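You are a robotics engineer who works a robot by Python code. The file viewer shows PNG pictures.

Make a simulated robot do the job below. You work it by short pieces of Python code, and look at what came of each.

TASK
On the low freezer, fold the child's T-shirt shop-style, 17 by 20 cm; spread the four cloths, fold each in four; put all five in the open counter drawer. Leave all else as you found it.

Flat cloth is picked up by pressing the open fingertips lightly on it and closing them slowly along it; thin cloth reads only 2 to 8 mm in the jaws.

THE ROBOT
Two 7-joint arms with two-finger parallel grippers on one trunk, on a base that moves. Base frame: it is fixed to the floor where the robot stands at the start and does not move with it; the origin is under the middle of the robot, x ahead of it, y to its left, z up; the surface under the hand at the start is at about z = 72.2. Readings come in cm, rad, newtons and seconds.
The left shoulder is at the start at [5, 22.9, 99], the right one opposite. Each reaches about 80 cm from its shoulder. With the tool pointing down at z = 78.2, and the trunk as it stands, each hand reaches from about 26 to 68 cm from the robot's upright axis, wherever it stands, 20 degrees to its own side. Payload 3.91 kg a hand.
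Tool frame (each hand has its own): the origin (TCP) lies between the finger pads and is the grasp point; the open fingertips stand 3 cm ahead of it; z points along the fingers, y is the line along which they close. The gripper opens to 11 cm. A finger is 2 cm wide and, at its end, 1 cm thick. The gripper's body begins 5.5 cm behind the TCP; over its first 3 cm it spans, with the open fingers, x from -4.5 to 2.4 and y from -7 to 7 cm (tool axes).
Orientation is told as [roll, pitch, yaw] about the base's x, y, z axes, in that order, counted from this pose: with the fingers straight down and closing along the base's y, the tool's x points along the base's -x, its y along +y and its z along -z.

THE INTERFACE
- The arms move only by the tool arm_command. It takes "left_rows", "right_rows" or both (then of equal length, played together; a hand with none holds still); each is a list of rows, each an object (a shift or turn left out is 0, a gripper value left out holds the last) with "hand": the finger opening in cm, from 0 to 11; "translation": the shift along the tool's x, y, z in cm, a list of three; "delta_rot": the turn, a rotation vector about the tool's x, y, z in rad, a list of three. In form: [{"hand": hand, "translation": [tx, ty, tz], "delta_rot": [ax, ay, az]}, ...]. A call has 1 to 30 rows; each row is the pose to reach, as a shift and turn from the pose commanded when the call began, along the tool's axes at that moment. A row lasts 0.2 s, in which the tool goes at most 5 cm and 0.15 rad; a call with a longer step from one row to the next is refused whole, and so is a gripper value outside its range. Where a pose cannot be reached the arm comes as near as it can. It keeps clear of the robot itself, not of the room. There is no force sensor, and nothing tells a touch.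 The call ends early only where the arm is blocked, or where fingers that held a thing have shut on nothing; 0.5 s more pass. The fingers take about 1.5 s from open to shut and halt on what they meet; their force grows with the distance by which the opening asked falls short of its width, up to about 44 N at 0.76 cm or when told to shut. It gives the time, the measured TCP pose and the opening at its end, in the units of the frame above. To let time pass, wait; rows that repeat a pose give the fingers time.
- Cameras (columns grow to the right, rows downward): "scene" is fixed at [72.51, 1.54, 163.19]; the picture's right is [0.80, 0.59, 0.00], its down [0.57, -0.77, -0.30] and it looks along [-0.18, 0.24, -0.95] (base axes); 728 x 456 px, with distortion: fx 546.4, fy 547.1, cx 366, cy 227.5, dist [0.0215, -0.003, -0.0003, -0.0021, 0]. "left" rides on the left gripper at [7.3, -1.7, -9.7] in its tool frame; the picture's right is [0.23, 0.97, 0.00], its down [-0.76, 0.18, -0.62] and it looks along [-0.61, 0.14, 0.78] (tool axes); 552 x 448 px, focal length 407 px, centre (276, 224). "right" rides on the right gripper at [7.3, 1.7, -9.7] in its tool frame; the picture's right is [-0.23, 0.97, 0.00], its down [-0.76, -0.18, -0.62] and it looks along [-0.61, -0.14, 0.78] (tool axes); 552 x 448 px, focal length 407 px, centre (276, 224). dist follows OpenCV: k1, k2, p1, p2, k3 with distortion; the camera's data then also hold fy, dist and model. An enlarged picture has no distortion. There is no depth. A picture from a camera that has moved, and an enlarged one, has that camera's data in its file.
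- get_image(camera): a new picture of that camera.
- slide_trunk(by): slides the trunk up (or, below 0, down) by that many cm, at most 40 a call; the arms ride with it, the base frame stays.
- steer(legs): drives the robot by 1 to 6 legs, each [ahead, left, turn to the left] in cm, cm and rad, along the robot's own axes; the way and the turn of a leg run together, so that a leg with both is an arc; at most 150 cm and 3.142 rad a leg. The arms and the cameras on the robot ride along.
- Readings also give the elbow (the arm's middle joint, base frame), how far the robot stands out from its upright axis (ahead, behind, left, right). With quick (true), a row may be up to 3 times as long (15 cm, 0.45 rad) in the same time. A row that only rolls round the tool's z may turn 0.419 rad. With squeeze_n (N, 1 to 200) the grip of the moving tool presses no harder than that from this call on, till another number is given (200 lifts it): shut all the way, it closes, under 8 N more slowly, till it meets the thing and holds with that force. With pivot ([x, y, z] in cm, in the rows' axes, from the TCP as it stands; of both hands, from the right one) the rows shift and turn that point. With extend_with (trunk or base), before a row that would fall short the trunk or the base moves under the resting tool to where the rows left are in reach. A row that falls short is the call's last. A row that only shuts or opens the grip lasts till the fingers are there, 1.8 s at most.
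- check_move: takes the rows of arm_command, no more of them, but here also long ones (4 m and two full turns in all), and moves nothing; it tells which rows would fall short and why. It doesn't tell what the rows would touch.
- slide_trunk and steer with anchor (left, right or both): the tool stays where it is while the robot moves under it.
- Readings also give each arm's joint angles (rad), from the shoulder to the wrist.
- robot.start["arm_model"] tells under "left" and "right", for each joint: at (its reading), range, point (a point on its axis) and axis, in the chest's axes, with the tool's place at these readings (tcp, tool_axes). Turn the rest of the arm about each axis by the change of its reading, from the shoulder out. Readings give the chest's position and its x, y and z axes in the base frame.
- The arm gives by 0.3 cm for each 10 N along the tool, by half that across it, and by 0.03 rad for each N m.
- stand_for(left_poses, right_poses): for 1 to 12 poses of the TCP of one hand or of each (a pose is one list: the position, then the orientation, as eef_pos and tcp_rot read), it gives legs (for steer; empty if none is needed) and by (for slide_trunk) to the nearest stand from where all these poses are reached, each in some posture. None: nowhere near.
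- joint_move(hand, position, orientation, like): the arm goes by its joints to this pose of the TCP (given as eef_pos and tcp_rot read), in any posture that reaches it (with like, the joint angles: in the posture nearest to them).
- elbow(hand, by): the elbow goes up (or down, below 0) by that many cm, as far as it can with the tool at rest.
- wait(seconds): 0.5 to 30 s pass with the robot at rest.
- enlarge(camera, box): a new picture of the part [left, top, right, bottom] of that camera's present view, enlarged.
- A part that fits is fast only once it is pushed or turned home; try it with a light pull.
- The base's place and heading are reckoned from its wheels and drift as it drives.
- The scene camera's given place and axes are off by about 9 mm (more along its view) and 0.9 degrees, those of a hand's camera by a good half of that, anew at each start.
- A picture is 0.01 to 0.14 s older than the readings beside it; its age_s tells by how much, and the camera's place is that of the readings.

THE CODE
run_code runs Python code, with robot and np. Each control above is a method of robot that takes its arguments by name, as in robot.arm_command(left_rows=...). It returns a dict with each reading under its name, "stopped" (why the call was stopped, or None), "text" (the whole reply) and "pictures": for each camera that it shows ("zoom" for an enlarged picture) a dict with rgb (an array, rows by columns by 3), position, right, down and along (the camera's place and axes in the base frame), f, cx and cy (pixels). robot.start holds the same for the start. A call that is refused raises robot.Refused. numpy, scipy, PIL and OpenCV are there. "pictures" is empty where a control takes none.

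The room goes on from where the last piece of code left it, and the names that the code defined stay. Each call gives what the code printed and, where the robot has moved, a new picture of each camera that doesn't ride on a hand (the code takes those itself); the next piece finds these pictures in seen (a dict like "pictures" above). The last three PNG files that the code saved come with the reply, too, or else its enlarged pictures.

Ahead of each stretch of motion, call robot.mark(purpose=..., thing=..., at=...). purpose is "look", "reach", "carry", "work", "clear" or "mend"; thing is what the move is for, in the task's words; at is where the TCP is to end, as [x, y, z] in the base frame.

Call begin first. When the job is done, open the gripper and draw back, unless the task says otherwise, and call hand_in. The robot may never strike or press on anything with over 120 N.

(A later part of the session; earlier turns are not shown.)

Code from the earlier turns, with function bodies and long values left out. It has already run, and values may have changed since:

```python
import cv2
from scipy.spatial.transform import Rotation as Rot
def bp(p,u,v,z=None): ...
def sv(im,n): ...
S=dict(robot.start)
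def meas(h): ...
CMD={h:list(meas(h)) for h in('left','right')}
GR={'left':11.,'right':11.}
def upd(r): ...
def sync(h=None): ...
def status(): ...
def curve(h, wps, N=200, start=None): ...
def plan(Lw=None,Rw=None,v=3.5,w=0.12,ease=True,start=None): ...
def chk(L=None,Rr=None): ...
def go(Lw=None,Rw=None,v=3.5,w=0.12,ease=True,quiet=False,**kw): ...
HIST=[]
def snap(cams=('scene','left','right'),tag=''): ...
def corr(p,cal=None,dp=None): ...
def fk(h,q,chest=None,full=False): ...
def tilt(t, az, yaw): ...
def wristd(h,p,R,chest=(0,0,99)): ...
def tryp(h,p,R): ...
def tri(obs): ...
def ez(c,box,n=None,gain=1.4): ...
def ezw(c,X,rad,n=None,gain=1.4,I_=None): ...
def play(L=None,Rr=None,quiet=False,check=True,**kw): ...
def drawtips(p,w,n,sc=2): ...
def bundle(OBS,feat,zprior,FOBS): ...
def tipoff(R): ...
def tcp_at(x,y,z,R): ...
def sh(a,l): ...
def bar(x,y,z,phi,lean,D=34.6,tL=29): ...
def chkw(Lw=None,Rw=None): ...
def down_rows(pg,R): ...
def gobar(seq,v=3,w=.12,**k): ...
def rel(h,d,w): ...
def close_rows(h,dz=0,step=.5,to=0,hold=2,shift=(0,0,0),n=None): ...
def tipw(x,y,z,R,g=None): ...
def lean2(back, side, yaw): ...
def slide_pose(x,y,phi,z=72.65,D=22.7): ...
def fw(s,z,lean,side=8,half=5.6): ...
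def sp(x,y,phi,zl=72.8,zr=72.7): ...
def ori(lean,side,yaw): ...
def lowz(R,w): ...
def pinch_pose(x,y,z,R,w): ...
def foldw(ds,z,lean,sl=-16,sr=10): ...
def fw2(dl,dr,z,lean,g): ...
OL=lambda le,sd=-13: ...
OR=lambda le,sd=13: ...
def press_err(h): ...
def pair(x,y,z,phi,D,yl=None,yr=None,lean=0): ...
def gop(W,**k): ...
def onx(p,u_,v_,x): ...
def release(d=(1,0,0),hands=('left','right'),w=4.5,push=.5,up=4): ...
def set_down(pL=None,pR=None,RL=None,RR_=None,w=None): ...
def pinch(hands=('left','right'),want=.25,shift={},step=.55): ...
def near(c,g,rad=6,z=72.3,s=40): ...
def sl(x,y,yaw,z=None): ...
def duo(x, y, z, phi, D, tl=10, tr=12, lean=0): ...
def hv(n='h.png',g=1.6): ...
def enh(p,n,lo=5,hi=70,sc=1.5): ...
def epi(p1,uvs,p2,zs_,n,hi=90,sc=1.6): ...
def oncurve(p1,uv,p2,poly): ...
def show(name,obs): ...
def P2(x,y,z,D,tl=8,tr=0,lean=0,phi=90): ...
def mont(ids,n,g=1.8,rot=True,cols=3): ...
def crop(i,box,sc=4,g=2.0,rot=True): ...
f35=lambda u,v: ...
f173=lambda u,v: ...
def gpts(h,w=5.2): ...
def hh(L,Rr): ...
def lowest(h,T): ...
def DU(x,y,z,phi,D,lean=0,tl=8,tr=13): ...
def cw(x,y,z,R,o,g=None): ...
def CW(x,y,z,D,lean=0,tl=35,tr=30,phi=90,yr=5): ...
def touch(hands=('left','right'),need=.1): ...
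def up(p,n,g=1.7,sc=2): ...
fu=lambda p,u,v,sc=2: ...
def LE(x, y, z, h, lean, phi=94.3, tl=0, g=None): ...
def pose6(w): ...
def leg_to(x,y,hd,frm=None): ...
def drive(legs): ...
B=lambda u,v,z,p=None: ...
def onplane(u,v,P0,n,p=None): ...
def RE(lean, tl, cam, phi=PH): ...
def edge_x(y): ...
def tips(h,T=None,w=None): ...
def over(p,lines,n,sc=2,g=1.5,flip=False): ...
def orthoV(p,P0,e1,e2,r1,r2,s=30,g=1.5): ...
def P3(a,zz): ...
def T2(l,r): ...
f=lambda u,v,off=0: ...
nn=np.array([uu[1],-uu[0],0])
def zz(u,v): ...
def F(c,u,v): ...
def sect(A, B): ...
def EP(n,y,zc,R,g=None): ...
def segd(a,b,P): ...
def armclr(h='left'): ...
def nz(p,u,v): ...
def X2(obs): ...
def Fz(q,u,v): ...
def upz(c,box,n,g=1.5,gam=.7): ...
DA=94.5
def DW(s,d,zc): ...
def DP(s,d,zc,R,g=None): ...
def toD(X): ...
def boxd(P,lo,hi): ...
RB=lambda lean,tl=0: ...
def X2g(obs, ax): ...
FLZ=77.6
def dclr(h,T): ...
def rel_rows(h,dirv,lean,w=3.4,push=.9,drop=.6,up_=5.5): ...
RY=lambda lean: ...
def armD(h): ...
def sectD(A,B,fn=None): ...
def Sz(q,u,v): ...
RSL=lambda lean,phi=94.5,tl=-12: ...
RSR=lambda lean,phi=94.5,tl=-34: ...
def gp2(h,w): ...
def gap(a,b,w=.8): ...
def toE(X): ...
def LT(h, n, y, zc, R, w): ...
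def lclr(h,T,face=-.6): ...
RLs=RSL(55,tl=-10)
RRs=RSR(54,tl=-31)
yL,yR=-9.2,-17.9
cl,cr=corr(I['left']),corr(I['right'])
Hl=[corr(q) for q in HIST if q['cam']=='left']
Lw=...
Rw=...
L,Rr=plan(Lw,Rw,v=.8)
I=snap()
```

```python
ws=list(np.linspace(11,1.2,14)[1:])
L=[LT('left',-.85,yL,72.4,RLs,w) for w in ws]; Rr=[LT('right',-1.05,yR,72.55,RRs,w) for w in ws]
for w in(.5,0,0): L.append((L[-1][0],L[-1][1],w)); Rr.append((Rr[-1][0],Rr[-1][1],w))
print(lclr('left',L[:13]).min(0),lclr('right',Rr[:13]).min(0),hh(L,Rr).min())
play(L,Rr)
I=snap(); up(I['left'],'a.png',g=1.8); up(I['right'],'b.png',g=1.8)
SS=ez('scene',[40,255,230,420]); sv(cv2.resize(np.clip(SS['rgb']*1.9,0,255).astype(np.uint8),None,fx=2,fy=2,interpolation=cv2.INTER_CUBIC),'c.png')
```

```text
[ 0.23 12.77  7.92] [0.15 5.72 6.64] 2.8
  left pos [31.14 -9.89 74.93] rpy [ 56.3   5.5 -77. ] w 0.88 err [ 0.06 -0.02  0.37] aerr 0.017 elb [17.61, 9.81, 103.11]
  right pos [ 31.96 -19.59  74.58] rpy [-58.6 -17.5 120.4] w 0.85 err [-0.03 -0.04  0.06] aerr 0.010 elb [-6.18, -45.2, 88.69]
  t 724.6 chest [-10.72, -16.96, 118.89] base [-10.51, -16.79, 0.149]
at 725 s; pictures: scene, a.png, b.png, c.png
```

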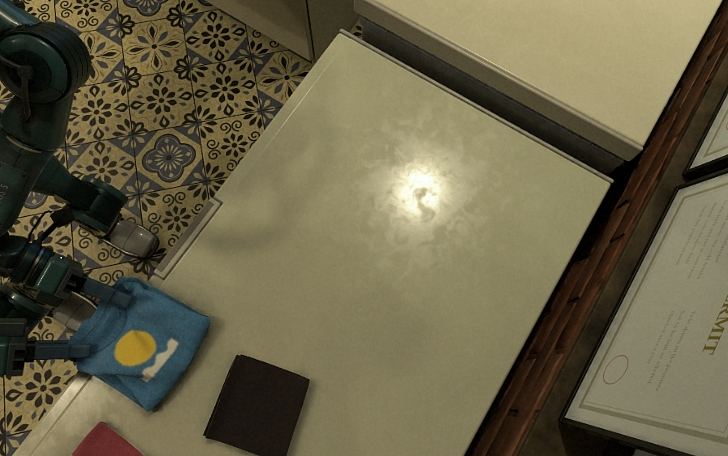

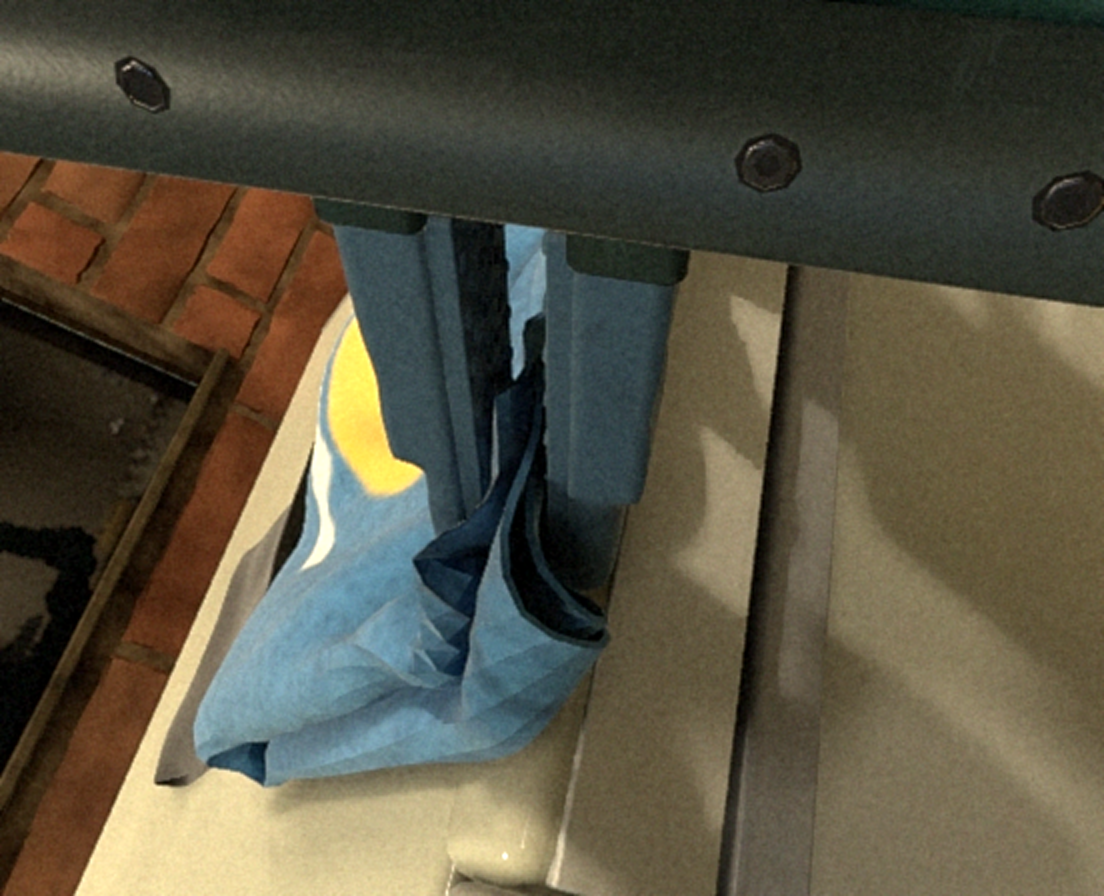

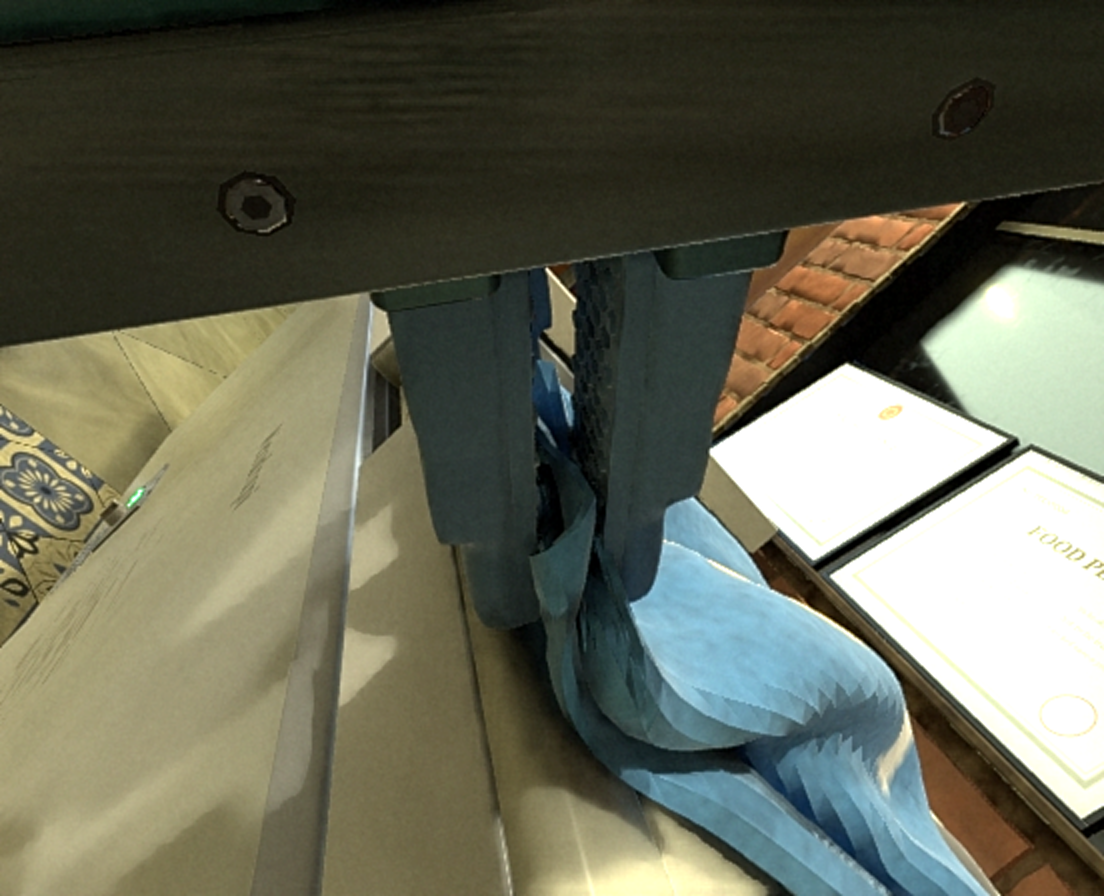

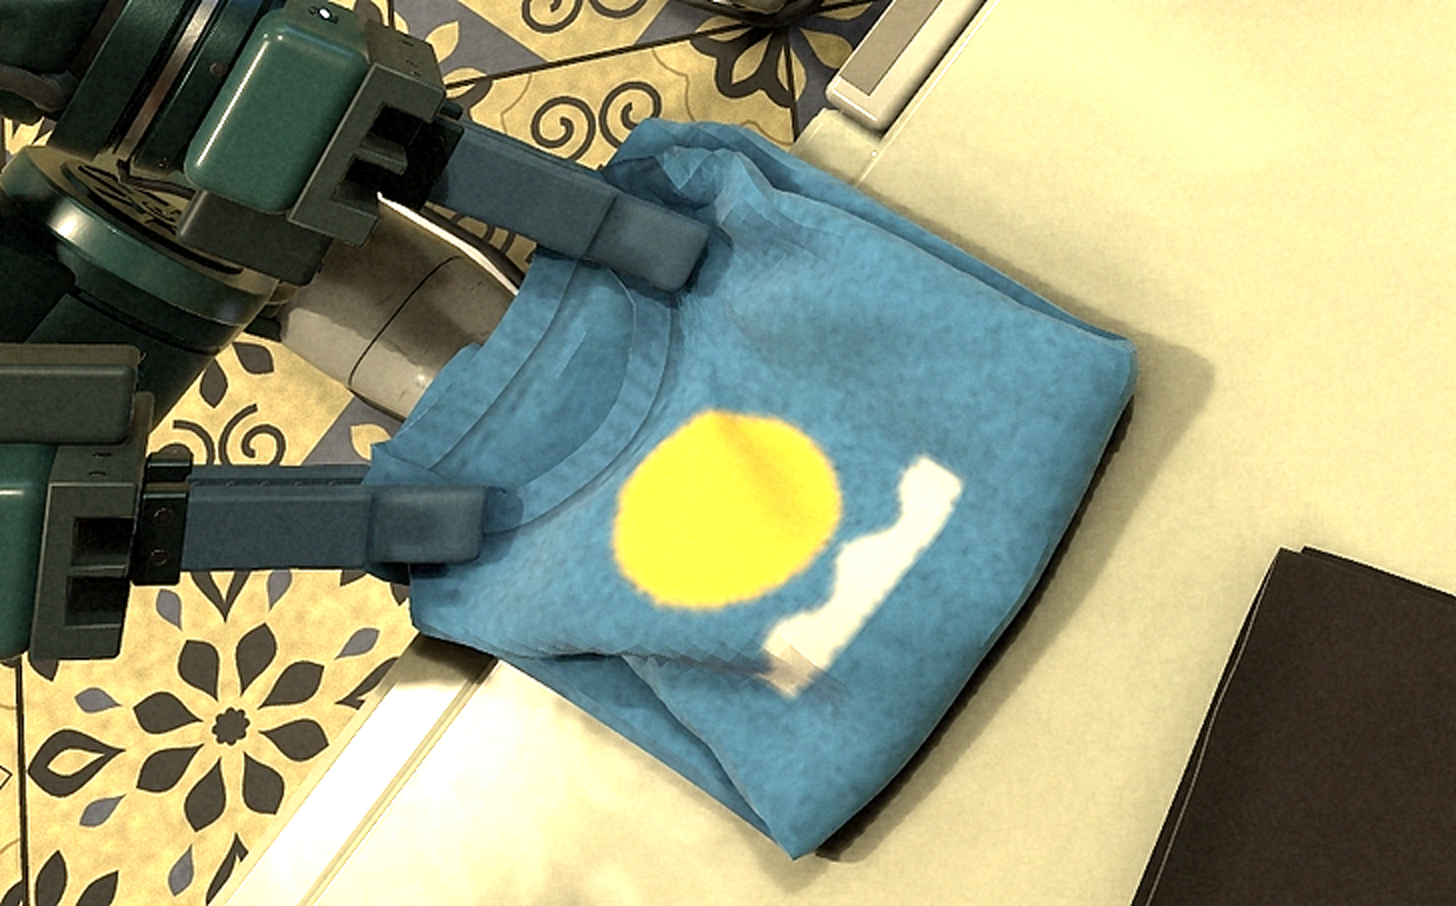

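```python
tL=CMD['left'][0]+2.95*CMD['left'][1][:,2]; tR=CMD['right'][0]+2.95*CMD['right'][1][:,2]; print(toE(tL),toE(tR),np.linalg.norm(tL-tR))
SEP=float(np.linalg.norm((tL-tR)[:2]))
def pair(X,lean,phi=94.5,w=None,sep=None,tl=-10,tr=-31):
    u_=np.array([np.cos(np.radians(phi)),np.sin(np.radians(phi)),0]); X=np.array(X,float); sp=sep or SEP
    return tipw(*(X+u_*sp/2),RSL(lean,phi,tl),w),tipw(*(X-u_*sp/2),RSR(lean,phi,tr),w)
M=(tL+tR)/2
W=[pair(M+nn*a+[0,0,b],l) for a,b,l in((.6,3.5,50),(3.5,9.5,38),(8,15.5,22),(10.5,24,12),(11,37,8))]
L,Rr=plan([w[0] for w in W],[w[1] for w in W],v=2.0,w=.1); print(len(L),hh(L,Rr).min(),chk(L,Rr))
robot.mark(purpose='carry',thing="folded T-shirt to the drawer",at=list(np.round(DW(29,14,83),1)))
k=13
play(L[:k],Rr[:k])
I=snap(); up(I['left'],'a.png',g=1.8); up(I['right'],'b.png',g=1.8)
SS=ez('scene',[30,230,240,430]); sv(cv2.resize(np.clip(SS['rgb']*1.9,0,255).astype(np.uint8),None,fx=2,fy=2,interpolation=cv2.INTER_CUBIC),'c.png')
```

```text
[-0.50508385 -9.17299863 72.89149123] [ -0.69769147 -17.87232974  73.0354102 ] 8.714390203592268
22 2.9 every row is in reach
  left pos [42.32 -8.92 96.3 ] rpy [ 16.1   9.5 -83. ] w 0.79 err [-0.11  0.06  0.06] aerr 0.006 elb [21.39, 12.61, 117.49]
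  right pos [ 43.24 -18.65  95.94] rpy [-18.6 -29.7 104.1] w 0.79 err [-0.05  0.01  0.07] aerr 0.003 elb [17.59, -41.3, 95.29]
  t 727.7 chest [-10.66, -16.93, 118.87] base [-10.52, -16.79, 0.149]
at 729 s; pictures: scene, a.png, b.png, c.png
```

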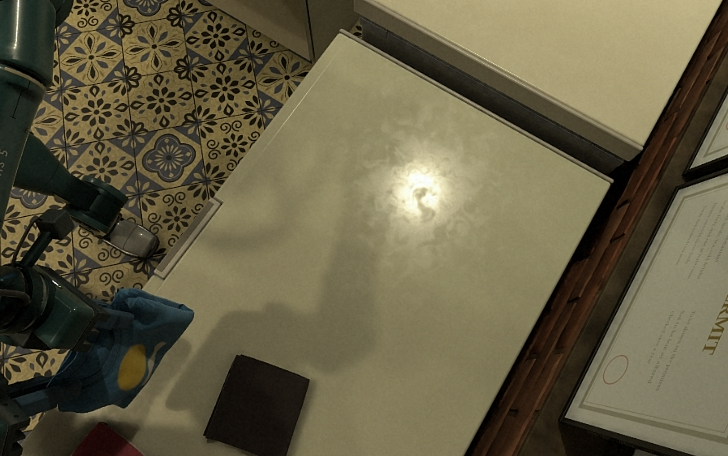

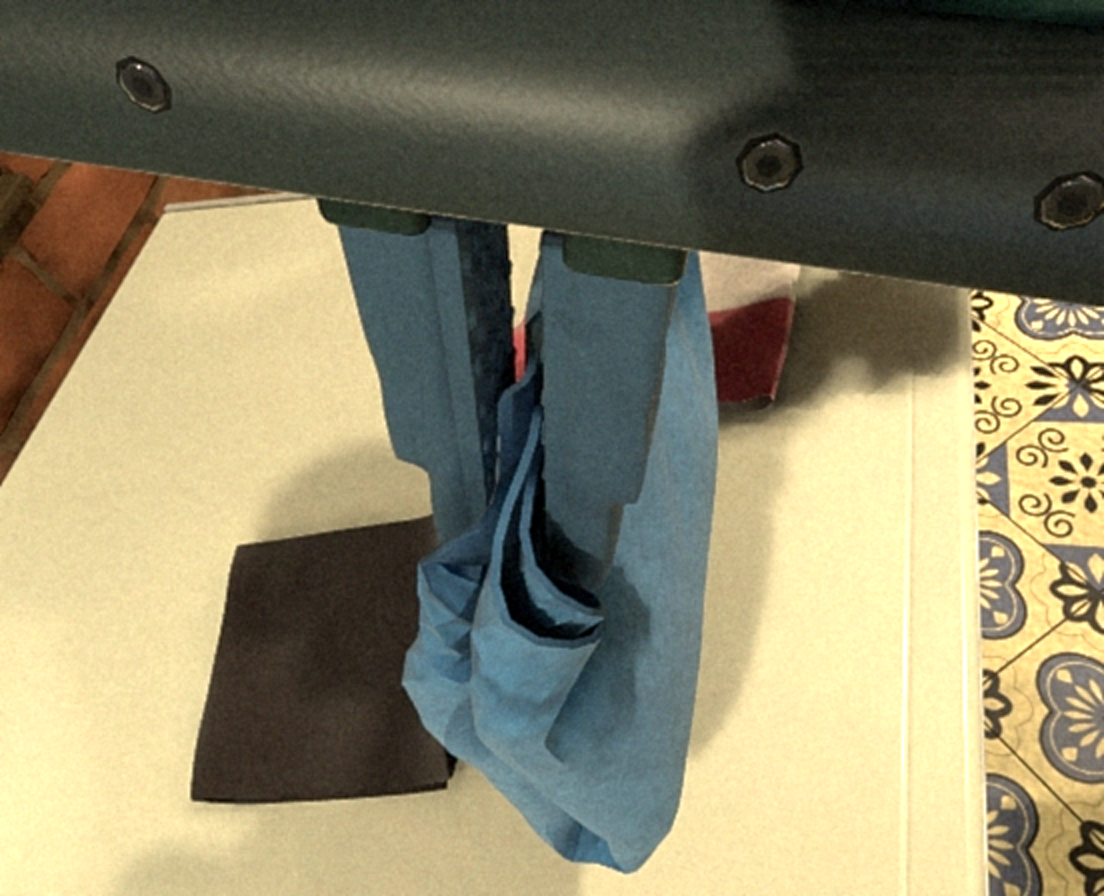

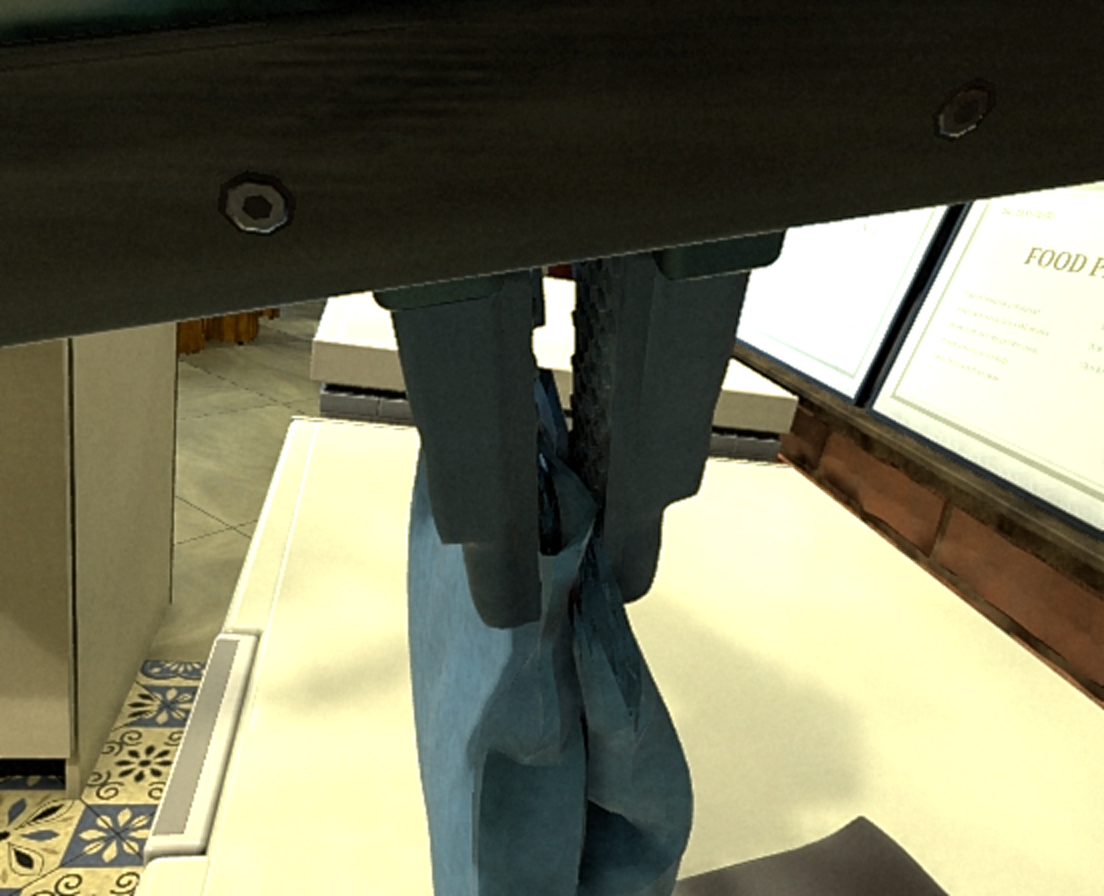

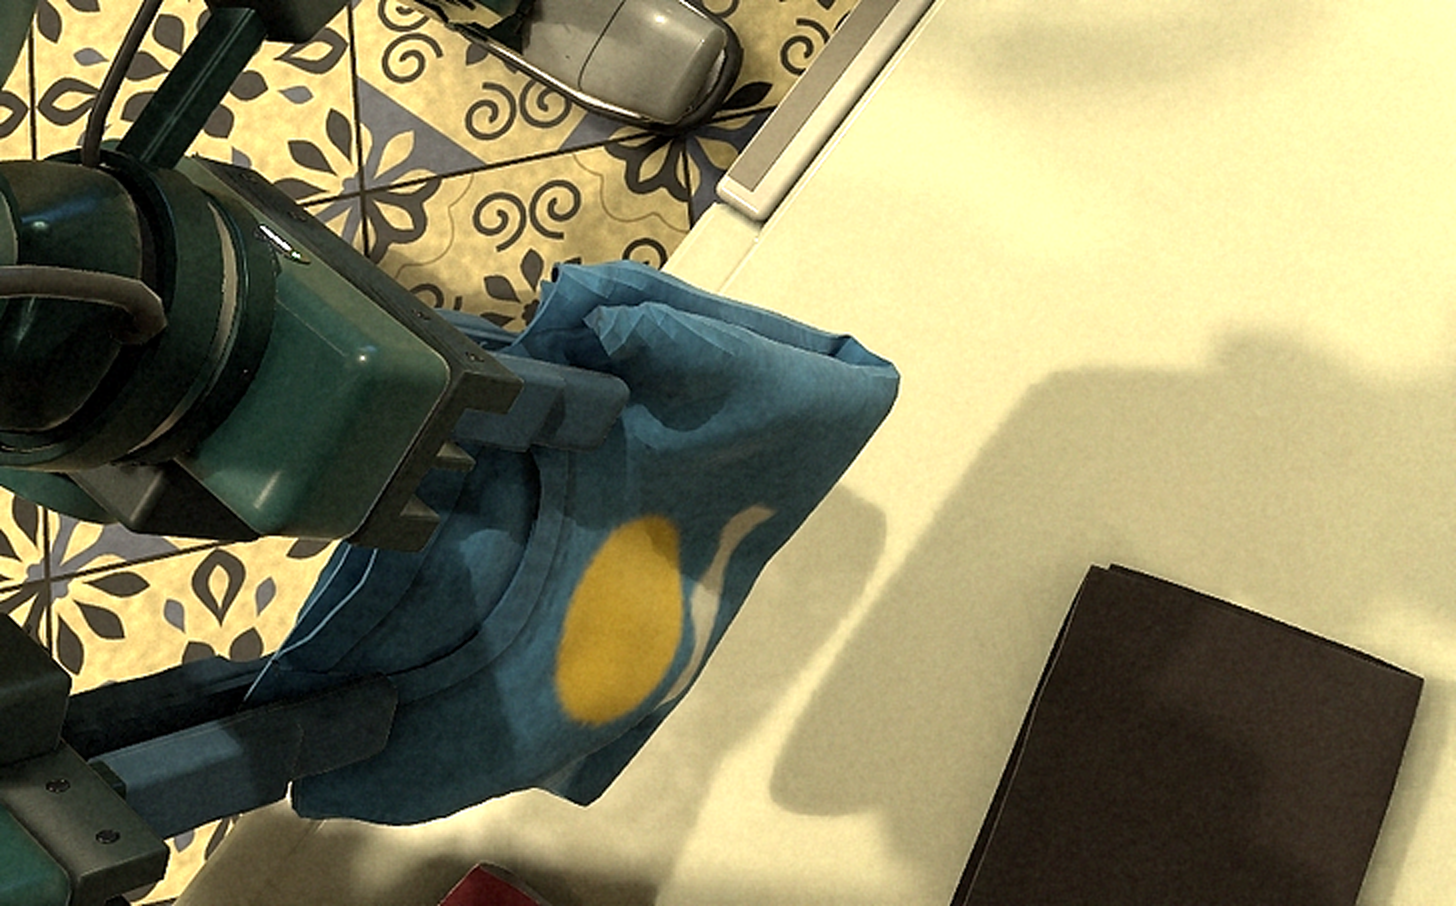

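```python
play(L[k:],Rr[k:])
print(S['right_joint angles'],S['left_joint angles'])
am=robot.start['arm_model']; print(am['right'])
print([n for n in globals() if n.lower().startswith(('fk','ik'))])
```

```text
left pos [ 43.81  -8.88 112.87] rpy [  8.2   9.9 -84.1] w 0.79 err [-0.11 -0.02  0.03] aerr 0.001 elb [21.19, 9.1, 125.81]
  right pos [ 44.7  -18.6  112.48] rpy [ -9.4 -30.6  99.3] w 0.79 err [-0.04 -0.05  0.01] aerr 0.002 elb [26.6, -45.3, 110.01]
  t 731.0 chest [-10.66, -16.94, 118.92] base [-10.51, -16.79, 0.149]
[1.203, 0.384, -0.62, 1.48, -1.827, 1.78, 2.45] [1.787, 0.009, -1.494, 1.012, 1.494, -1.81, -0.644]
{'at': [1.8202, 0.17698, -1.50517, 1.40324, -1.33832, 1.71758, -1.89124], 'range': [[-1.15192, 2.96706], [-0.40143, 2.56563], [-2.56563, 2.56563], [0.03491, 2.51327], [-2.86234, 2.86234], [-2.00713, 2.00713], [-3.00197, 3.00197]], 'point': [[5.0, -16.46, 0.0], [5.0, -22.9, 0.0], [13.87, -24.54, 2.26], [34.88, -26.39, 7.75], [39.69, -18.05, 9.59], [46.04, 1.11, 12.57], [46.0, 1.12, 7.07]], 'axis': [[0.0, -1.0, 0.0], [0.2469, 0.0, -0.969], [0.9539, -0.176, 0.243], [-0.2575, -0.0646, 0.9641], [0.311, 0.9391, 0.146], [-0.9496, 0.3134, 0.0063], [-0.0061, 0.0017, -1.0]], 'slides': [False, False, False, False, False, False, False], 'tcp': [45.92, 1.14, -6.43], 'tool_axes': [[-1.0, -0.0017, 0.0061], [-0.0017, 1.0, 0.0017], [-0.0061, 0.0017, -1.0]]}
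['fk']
at 731 s; pictures: scene
```

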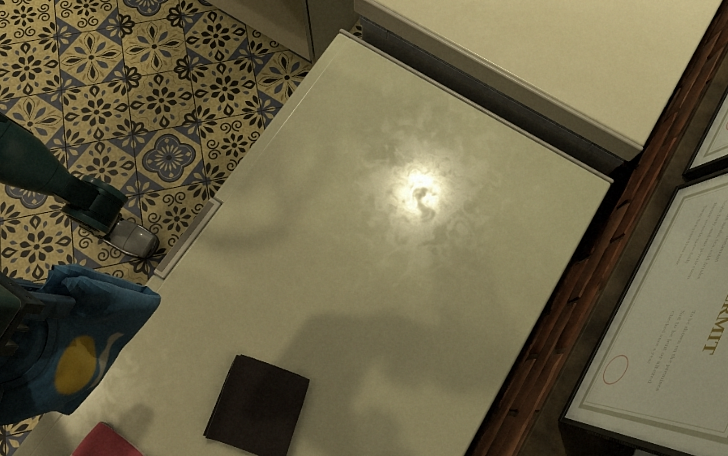

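```python
from scipy.optimize import least_squares
def FKc(h,q):
    m=am[h]; T=np.eye(4); pts=[]
    for i in range(7):
        ax=np.array(m['axis'][i]); ax=ax/np.linalg.norm(ax); p=np.array(m['point'][i]); pts.append(T[:3,:3]@p+T[:3,3])
        Rm=Rot.from_rotvec(ax*(q[i]-m['at'][i])).as_matrix(); Mx=np.eye(4); Mx[:3,:3]=Rm; Mx[:3,3]=p-Rm@p; T=T@Mx
    return T[:3,:3]@np.array(m['tcp'])+T[:3,3],T[:3,:3]@np.array(m['tool_axes']).T,np.array(pts)
def FKw(h,q,base=None,cz=None):
    x,y,hd=base if base is not None else S['robot x, y, heading']; c=np.array([x,y,cz or S['chest position'][2]]); A=Rot.from_euler('z',hd).as_matrix()
    p,R,P=FKc(h,q); return A@p+c,A@R,P@A.T+c
p,R,P=FKw('right',S['right_joint angles']); print(np.round(p,1),np.round(P[3],1),Rot.from_matrix(R@meas('right')[1].T).magnitude())
def IKe(h,T,q0,ez_,base=None,cz=None):
    lo,hi=np.array(am[h]['range']).T
    def f(q):
        p,R,P=FKw(h,q,base,cz); return np.r_[p-T[0],30*Rot.from_matrix(R@T[1].T).as_rotvec(),.03*(P[3][2]-ez_),.01*(q-q0)]
    r_=least_squares(f,np.clip(q0,lo+.051,hi-.051),bounds=(lo+.05,hi-.05)); p,R,P=FKw(h,r_.x,base,cz)
    return r_.x,P,np.linalg.norm(f(r_.x)[:6])
Mc=(CMD['left'][0]+2.95*CMD['left'][1][:,2]+CMD['right'][0]+2.95*CMD['right'][1][:,2])/2
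tg=DW(24.8,21,Mc[2]); off=np.array(S['robot x, y, heading'][:2])-Mc[:2]; bs=tg[:2]+np.array([-off[1],off[0]]); BS=(bs[0],bs[1],S['robot x, y, heading'][2]+np.pi/2); print(BS)
def forearm(P):
    Q=toD(P[3]+np.linspace(0,1,30)[:,None]*(P[5]-P[3])); U=toD(P[1]+np.linspace(0,1,30)[:,None]*(P[3]-P[1])); Q=np.vstack([Q,U])
    return np.round([boxd(Q,(-8.5,-1.8,73),(39.5,0,91.9)).min(),boxd(Q,(-1.4,0,76),(0.2,60,90.3)).min(),boxd(Q,(37,0,76),(38.7,60,90.3)).min()],1)
for nm,pp in(('carry',pair(tg,8,DA+90)),('touch',pair(DW(24.8,26.5,93),28,DA+90)),('end',pair(DW(24.8,15,80.3),24,DA+90)),('rel',pair(DW(24.8,12,81),12,DA+90))):
    for ez_ in(85,100,110,135):
        q,P,e=IKe('right',pp[1],np.array(S['right_joint angles']),ez_,BS); print(nm,ez_,'elbow',np.round(toD(P[3]),1),'err %.2f'%e,np.round(q,2),forearm(P))
```

```text
[ 44.9 -18.2 112.5] [ 26.9 -45.  110. ] 0.0046839076469913695
(np.float64(-30.94080501748884), np.float64(4.402378283838033), 1.7197963267948966)
carry 85 elbow [ -2.    0.6 107. ] err 0.02 [ 1.11  0.23 -0.38  1.49 -2.04  1.96  2.39] [15.1 16.7 42.3]
carry 100 elbow [ -2.    0.6 107. ] err 0.01 [ 1.11  0.24 -0.39  1.49 -2.04  1.96  2.39] [15.1 16.7 42.3]
carry 110 elbow [ -6.5   0.7 110. ] err 0.00 [ 1.2   0.4  -0.63  1.49 -1.81  1.78  2.46] [18.1 20.3 46. ]
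carry 135 elbow [ -9.8  -4.1 135. ] err 0.00 [ 2.23  0.51 -2.29  1.49 -0.57  0.88  2.1 ] [36.9 39.2 47.4]
touch 85 elbow [ 5.3 -8.3 94.8] err 0.01 [ 0.62 -0.04 -0.06  1.53 -2.67  1.59  1.72] [ 5.8  9.9 31.8]
touch 100 elbow [ -7.7  -5.3 100. ] err 0.00 [ 0.8   0.43 -0.65  1.53 -2.19  1.25  2.12] [ 8.8 11.9 33.9]
touch 110 elbow [-13.2  -2.4 110. ] err 0.00 [ 1.2   0.66 -1.31  1.53 -1.86  0.87  2.33] [18.1 19.5 33.9]
touch 135 elbow [ -6.9   0.4 128.3] err 0.00 [ 1.96  0.41 -2.52  1.53 -0.72  0.17  1.93] [25.  21.3 33.9]
end 85 elbow [  3.7 -20.9  88.6] err 0.00 [ 0.16 -0.02 -0.12  1.78 -2.68  1.44  1.7 ] [ 2.6  8.5 28.8]
end 100 elbow [-15.  -10.4 100. ] err 0.00 [ 0.67  0.7  -1.09  1.78 -2.25  0.86  2.45] [ 6.6  8.1 28.8]
end 110 elbow [-15.7  -4.1 110. ] err 0.00 [ 1.21  0.75 -1.81  1.78 -2.24  0.53  2.86] [ 9.2 10.4 28.8]
end 135 elbow [-15.1  -3.1 111.8] err 0.05 [ 1.3   0.73 -1.93  1.77 -2.26  0.47  2.95] [ 9.3 10.7 28.8]
rel 85 elbow [  4.  -19.6  89. ] err 0.00 [ 0.2  -0.02 -0.11  1.79 -2.64  1.67  1.83] [ 3.5  9.  29.3]
rel 100 elbow [-14.8 -10.1 100. ] err 0.00 [ 0.67  0.69 -1.03  1.79 -2.06  1.04  2.44] [ 7.8  9.3 29.3]
rel 110 elbow [-16.1  -4.4 110. ] err 0.00 [ 1.2   0.77 -1.73  1.79 -1.89  0.66  2.65] [11.  11.9 29.3]
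rel 135 elbow [-10.    0.6 121.4] err 0.07 [ 1.72  0.53 -2.46  1.79 -1.78  0.18  2.95] [11.1 12.8 29.3]
at 731 s; pictures: none, as the robot has not moved
```

```python
r=drive([leg_to(BS[0],BS[1],np.degrees(BS[2]))])
r=robot.elbow(hand='right',by=14); upd(r); print(r['stopped'],S['right_elbow'],S['right_joint angles']); status()
I=snap(); up(I['left'],'a.png',g=1.5); up(I['right'],'b.png',g=1.5)
```

```text
None cut short: leg 1
  left pos [-39.88  58.88 112.84] rpy [8.1 9.9 6.5] w 0.76 err [0. 0. 0.] aerr 0.000 elb [-57.6, 36.0, 125.7]
  right pos [-30.21  59.89 112.45] rpy [  -9.3  -30.7 -170.1] w 0.77 err [0. 0. 0.] aerr 0.000 elb [-3.3, 42.21, 109.91]
  t 735.5 chest [-31.13, 4.56, 118.95] base [-31.26, 4.46, 1.725]
None [3.62, 40.8, 124.1] [1.772, 0.648, -1.564, 1.484, -1.19, 1.204, 2.423]
  left pos [-39.94  58.89 112.84] rpy [8.1 9.9 6.6] w 0.76 err [-0.06  0.01  0.  ] aerr 0.002 elb [-57.6, 35.99, 125.81]
  right pos [-30.33  59.86 112.52] rpy [  -9.5  -30.5 -170.1] w 0.77 err [-0.12 -0.03  0.07] aerr 0.006 elb [3.62, 40.8, 124.1]
  t 737.2 chest [-31.18, 4.51, 118.95] base [-31.28, 4.46, 1.725]
at 737 s; pictures: scene, a.png, b.png
```

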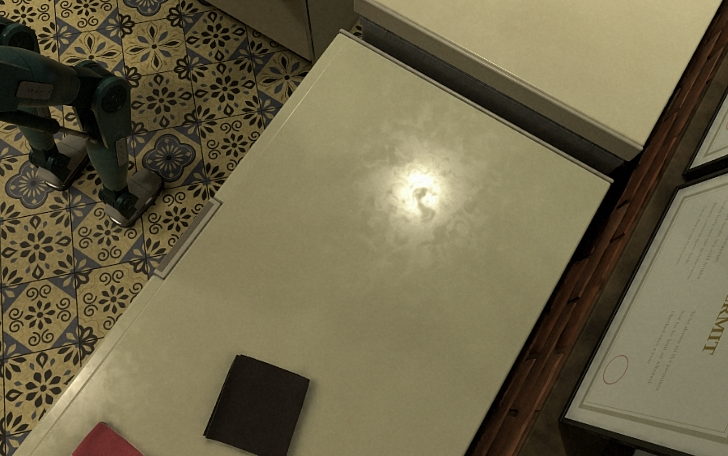

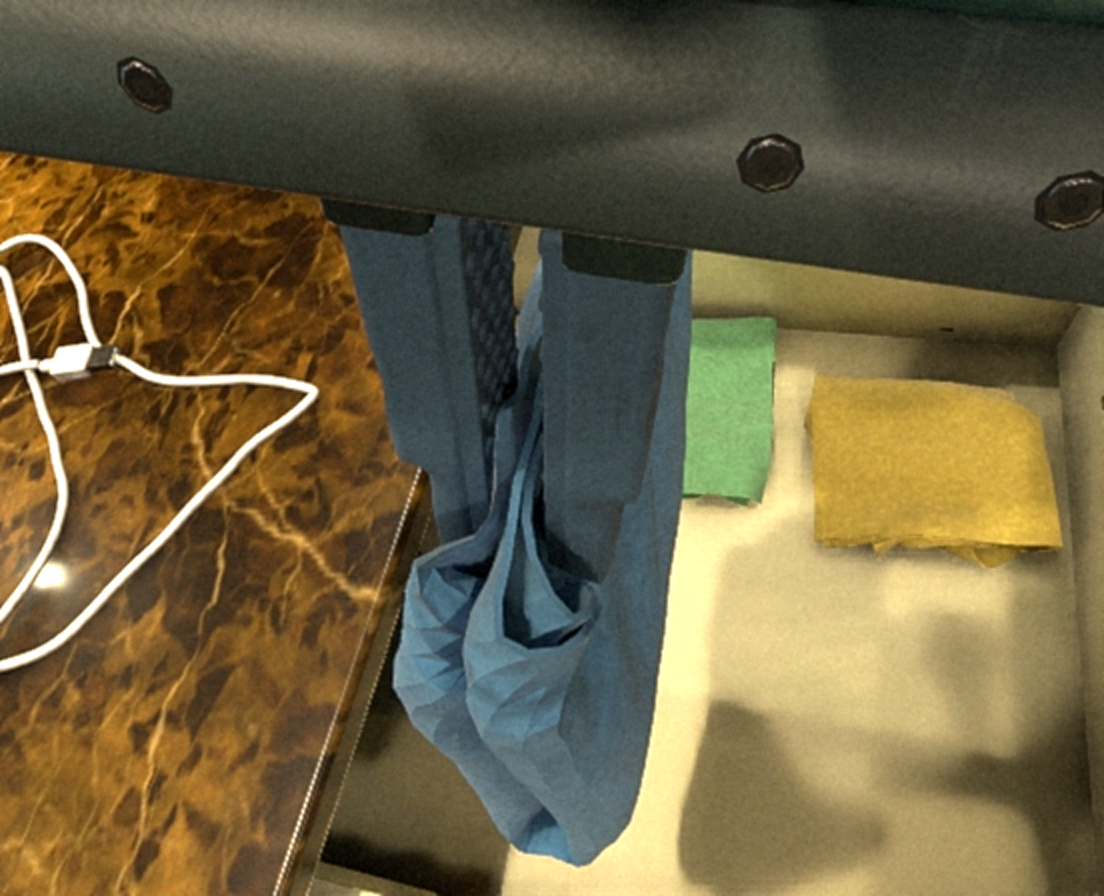

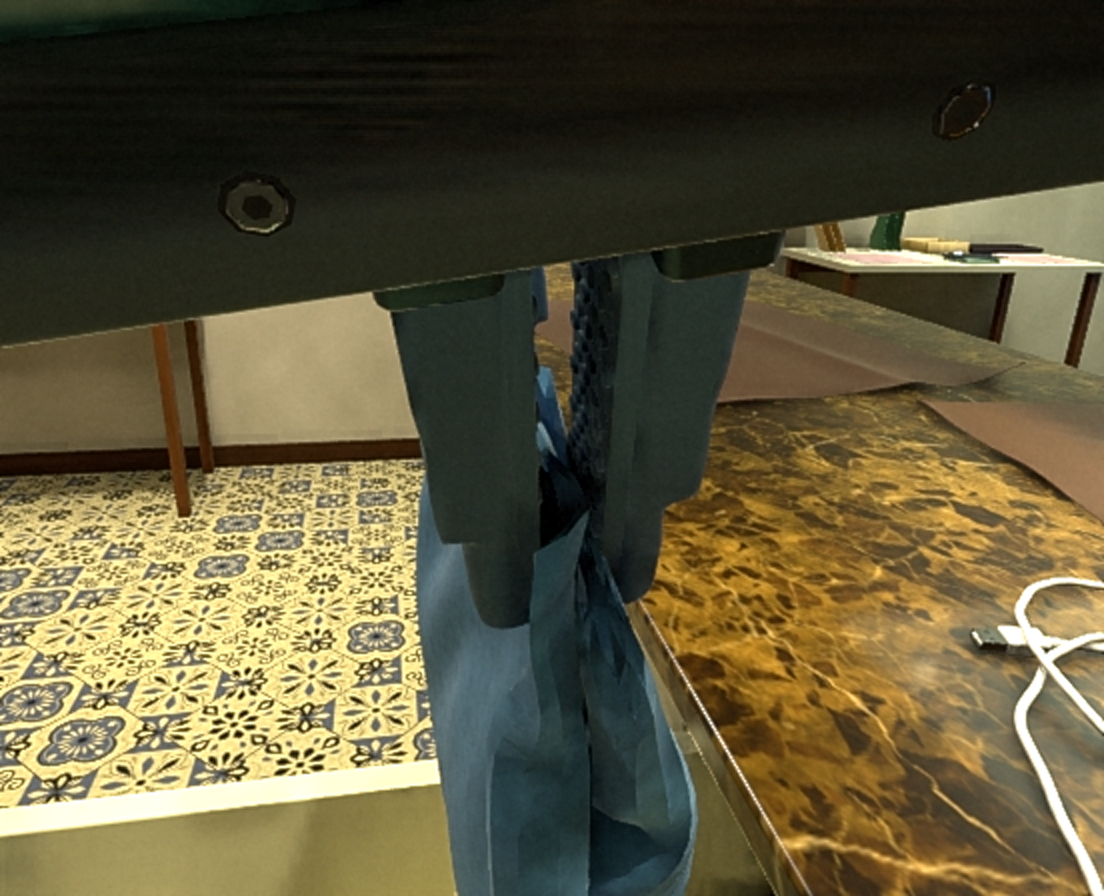

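```python
cl,cr=corr(I['left']),corr(I['right'])
f2=lambda c,L_,zc:[np.round(toD(bp(*F(c,u,v),zc))[:2],2).tolist() for u,v in L_]
print('L floor corner/front',f2(cl,((1058,345),(1075,560),(1092,700)),FLZ),'right wall',f2(cl,((790,328),(1000,342)),FLZ))
print('L counter',f2(cl,((415,490),(345,700),(275,893)),95.8),'left wall floor',f2(cl,((318,865),(432,892)),FLZ))
print('R rim inner',f2(cr,((0,837),(220,811),(438,785)),90.25),'outer',f2(cr,((0,808),(437,758)),90.3))
print('R counter',f2(cr,((665,648),(735,770),(805,890)),95.8))
print('cable',f2(cl,((315,392),(110,355)),96.3),f2(cr,((975,637),(1090,890)),96.3))
print('yellow',f2(cl,((815,543),(1060,547),(815,377)),79),'green',f2(cl,((762,500),(775,318)),78.3))
for zc in(94,95,96): print(zc,f2(cl,((585,862),(510,845)),zc))
print(np.round(toD(meas('left')[0]+2.95*meas('left')[1][:,2]),1),np.round(toD(meas('right')[0]+2.95*meas('right')[1][:,2]),1))
```

```text
L floor corner/front [[-0.27, 1.11], [14.23, 0.93], [21.75, 0.58]] right wall [[-0.02, 17.24], [-0.16, 4.39]]
L counter [[23.62, 30.69], [31.96, 30.58], [38.1, 30.68]] left wall floor [[37.98, 37.87], [37.72, 31.34]]
R rim inner [[38.37, 2.31], [38.39, 10.7], [38.42, 19.84]] outer [[40.0, 1.67], [40.1, 19.9]]
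R counter [[39.15, 30.22], [31.23, 30.24], [26.0, 30.29]]
cable [[19.95, 36.51], [19.19, 47.89]] [[37.1, 44.44], [24.15, 38.52]]
yellow [[16.03, 14.45], [14.25, 2.1], [4.76, 15.36]] green [[13.44, 17.61], [-0.22, 18.28]]
94 [[34.96, 21.46], [35.03, 24.01]]
95 [[34.98, 21.31], [35.05, 23.77]]
96 [[35.0, 21.15], [35.07, 23.53]]
[ 30.2  21.1 110. ] [ 21.6  21.3 110. ]
at 737 s; pictures: none, as the robot has not moved
```

```python
DB=dict(front=.9,cnt=29.8,lw=37.6,rw=0.1)
def dclr(h,T):
    w=GR[h]; o=[]
    for p,R,g in T:
        w=g if g is not None else w; w=max(w,.8)
        G=np.vstack([gpts(h,w),[[x,s_*(w/2+2.0),z_] for x in(-1,1) for s_ in(-1,1) for z_ in(1,-1,-3,-5)]]); P=toD(G@R.T+p)
        o.append([boxd(P,(-8.5,DB['front']-1.8,73),(41,DB['front'],91.9)).min(),boxd(P,(DB['rw']-1.6,0,76),(DB['rw'],60,90.3)).min(),boxd(P,(DB['lw'],0,76),(DB['lw']+1.7,60,90.3)).min(),boxd(P,(-8,DB['cnt'],92),(90,90,96.1)).min(),P[:,2].min()-FLZ])
    return np.round(o,1)
def armD(h):
    p,R=meas(h); wr=toD(p-19*R[:,2]); e=toD(S[h+'_elbow']); P=wr+np.linspace(0,1,30)[:,None]*(e-wr)
    return np.round([boxd(P,(-8.5,DB['front']-1.8,73),(41,DB['front'],91.9)).min(),boxd(P,(-1.5,0,76),(0.1,60,90.3)).min(),boxd(P,(DB['lw'],0,76),(39.3,60,90.3)).min(),boxd(P,(-8,DB['cnt'],92),(90,90,96.1)).min()],1)
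SC=25.7; PD=lambda d,zc,lean,w=None,s=None:pair(DW(s or SC,d,zc),lean,DA+90,w)
W=[PD(22,104,13),PD(24,98.5,22),PD(26.3,94.2,30)]
L,Rr=plan([w[0] for w in W],[w[1] for w in W],v=1.9,w=.1); print(len(L),hh(L,Rr).min(),dclr('left',L).min(0),dclr('right',Rr).min(0))
play(L,Rr); print(armD('left'),armD('right'),S['right_joint angles'])
I=snap(); up(I['left'],'a.png',g=1.7); up(I['right'],'b.png',g=1.7)
```

```text
10 2.9 [16.1 25.   7.3  2.  15.6] [16.2  9.5 15.8  1.9 15.4]
  left pos [-40.15  63.    96.66] rpy [30.1  8.5  9.5] w 0.74 err [-0.05 -0.   -0.06] aerr 0.006 elb [-60.08, 36.42, 117.7]
  right pos [-30.5   63.92  96.38] rpy [ -33.9  -26.6 -158.6] w 0.77 err [-0.07 -0.03 -0.01] aerr 0.004 elb [4.59, 40.73, 116.91]
  t 739.9 chest [-31.18, 4.53, 118.94] base [-31.28, 4.46, 1.725]
[24.4 34.6 24.3 22. ] [22.9 22.1 34.1 19.3] [1.501, 0.688, -1.738, 1.587, -1.751, 0.632, 2.48]
at 740 s; pictures: scene, a.png, b.png
```

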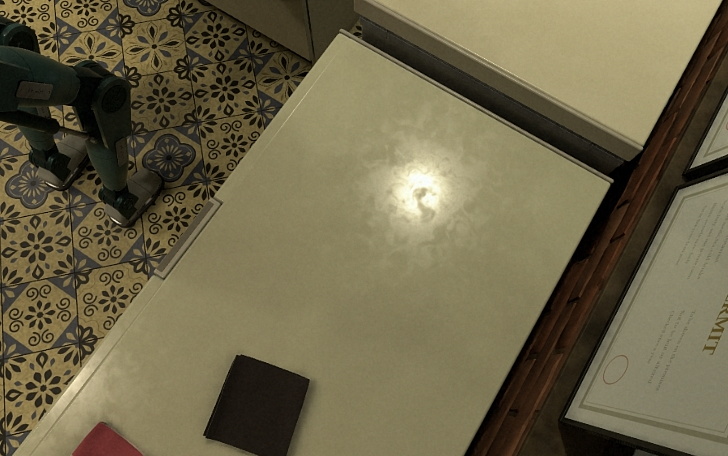

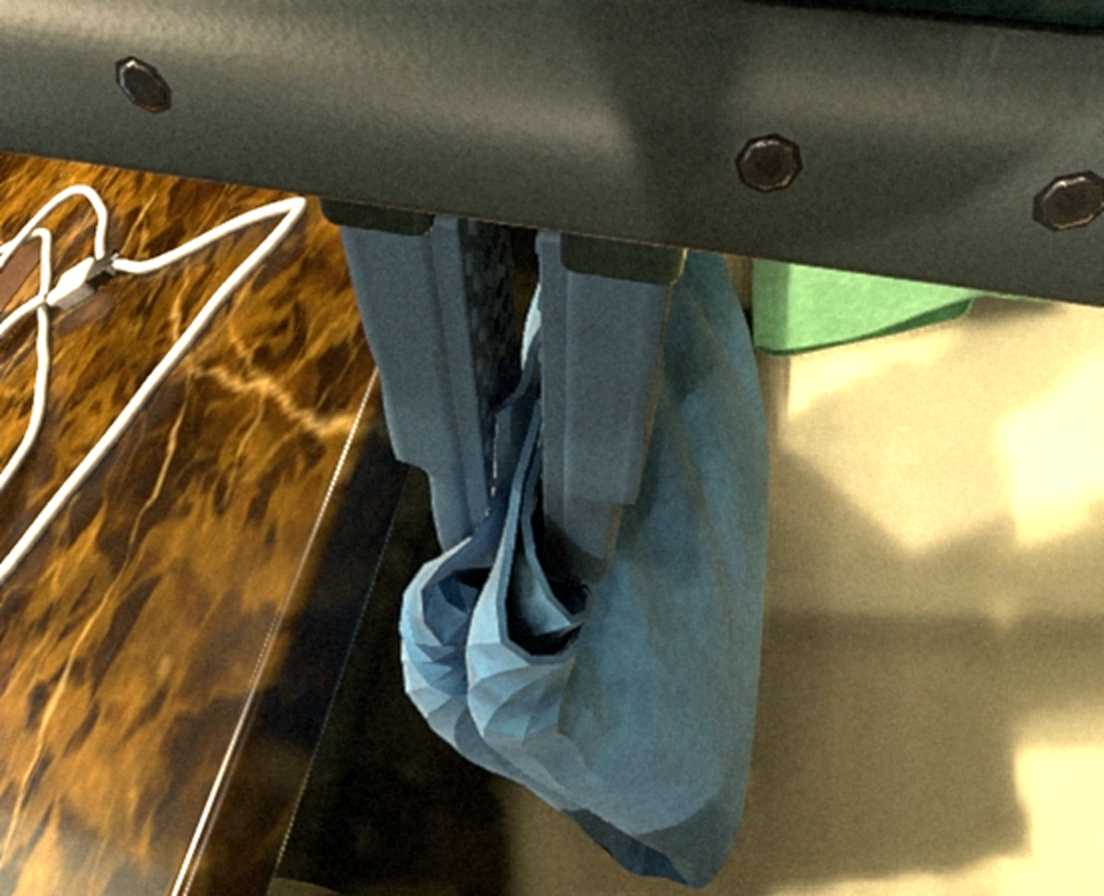

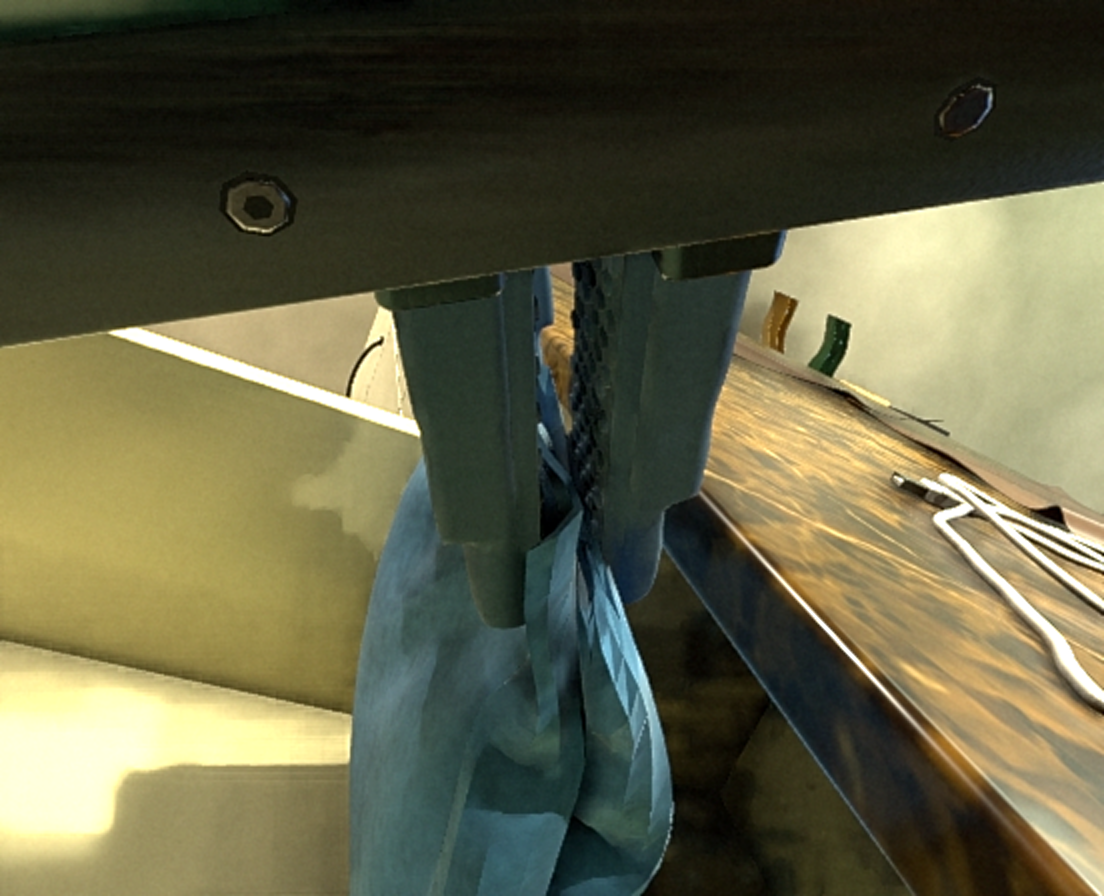

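```python
cl,cr=corr(I['left']),corr(I['right'])
for zc in(79,80,81): print(zc,f2(cl,((700,885),(620,865),(765,480)),zc))
print('left wall floor R',f2(cr,((0,640),(350,715)),FLZ),'rim',f2(cr,((110,335),(415,435)),90.25))
W=[PD(25.8,91.8,32),PD(23.2,89.2,33),PD(20.2,85.8,31),PD(17.6,82.8,27),PD(16.0,81.0,24)]
L,Rr=plan([w[0] for w in W],[w[1] for w in W],v=1.2,w=.1); print(len(L),hh(L,Rr).min()); print(np.hstack([dclr('left',L),dclr('right',Rr)])); print(chk(L,Rr))
```

```text
79 [[34.64, 28.75], [34.6, 31.53], [20.72, 28.19]]
80 [[34.67, 28.32], [34.63, 31.0], [21.29, 27.78]]
81 [[34.71, 27.89], [34.67, 30.46], [21.86, 27.37]]
left wall floor R [[38.81, 14.04], [38.84, 27.51]] rim [[38.96, 14.82], [39.03, 25.83]]
15 2.9
[[15.8 24.9  7.1  2.1 15.2 15.8  9.2 15.7  1.9 14.9]
 [14.9 24.6  6.8  2.3 14.1 14.9  8.5 15.5  2.1 13.8]
 [13.8 24.4  6.6  2.7 13.  13.8  7.9 15.4  2.5 12.7]
 [12.6 24.2  6.6  3.5 12.1 12.6  7.4 15.4  3.4 11.8]
 [11.3 24.   6.6  4.7 11.2 11.3  6.8 15.4  4.1 11. ]
 [10.  23.8  6.6  5.7 10.4 10.   6.2 15.4  4.5 10.1]
 [ 9.  23.6  6.6  6.1  9.5  8.9  5.8 15.4  5.   9.2]
 [ 7.9 23.5  5.9  6.6  8.5  7.9  5.4 15.4  5.7  8.2]
 [ 6.9 23.4  5.   7.2  7.6  6.9  5.1 15.4  6.4  7.3]
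 [ 6.  23.3  4.2  7.9  6.6  6.   5.  15.4  7.1  6.3]
 [ 5.2 23.2  3.5  8.5  5.7  5.2  5.  15.4  7.8  5.4]
 [ 4.5 23.2  2.7  9.1  4.7  4.5  5.  15.4  8.4  4.4]
 [ 3.9 23.1  2.   9.7  3.8  3.8  5.  15.4  9.2  3.5]
 [ 3.3 22.9  1.3 10.3  2.9  3.3  5.  15.4  9.9  2.6]
 [ 3.1 22.9  1.1 10.5  2.6  3.1  5.  15.4 10.2  2.3]]
every row is in reach
at 740 s; pictures: scene
```

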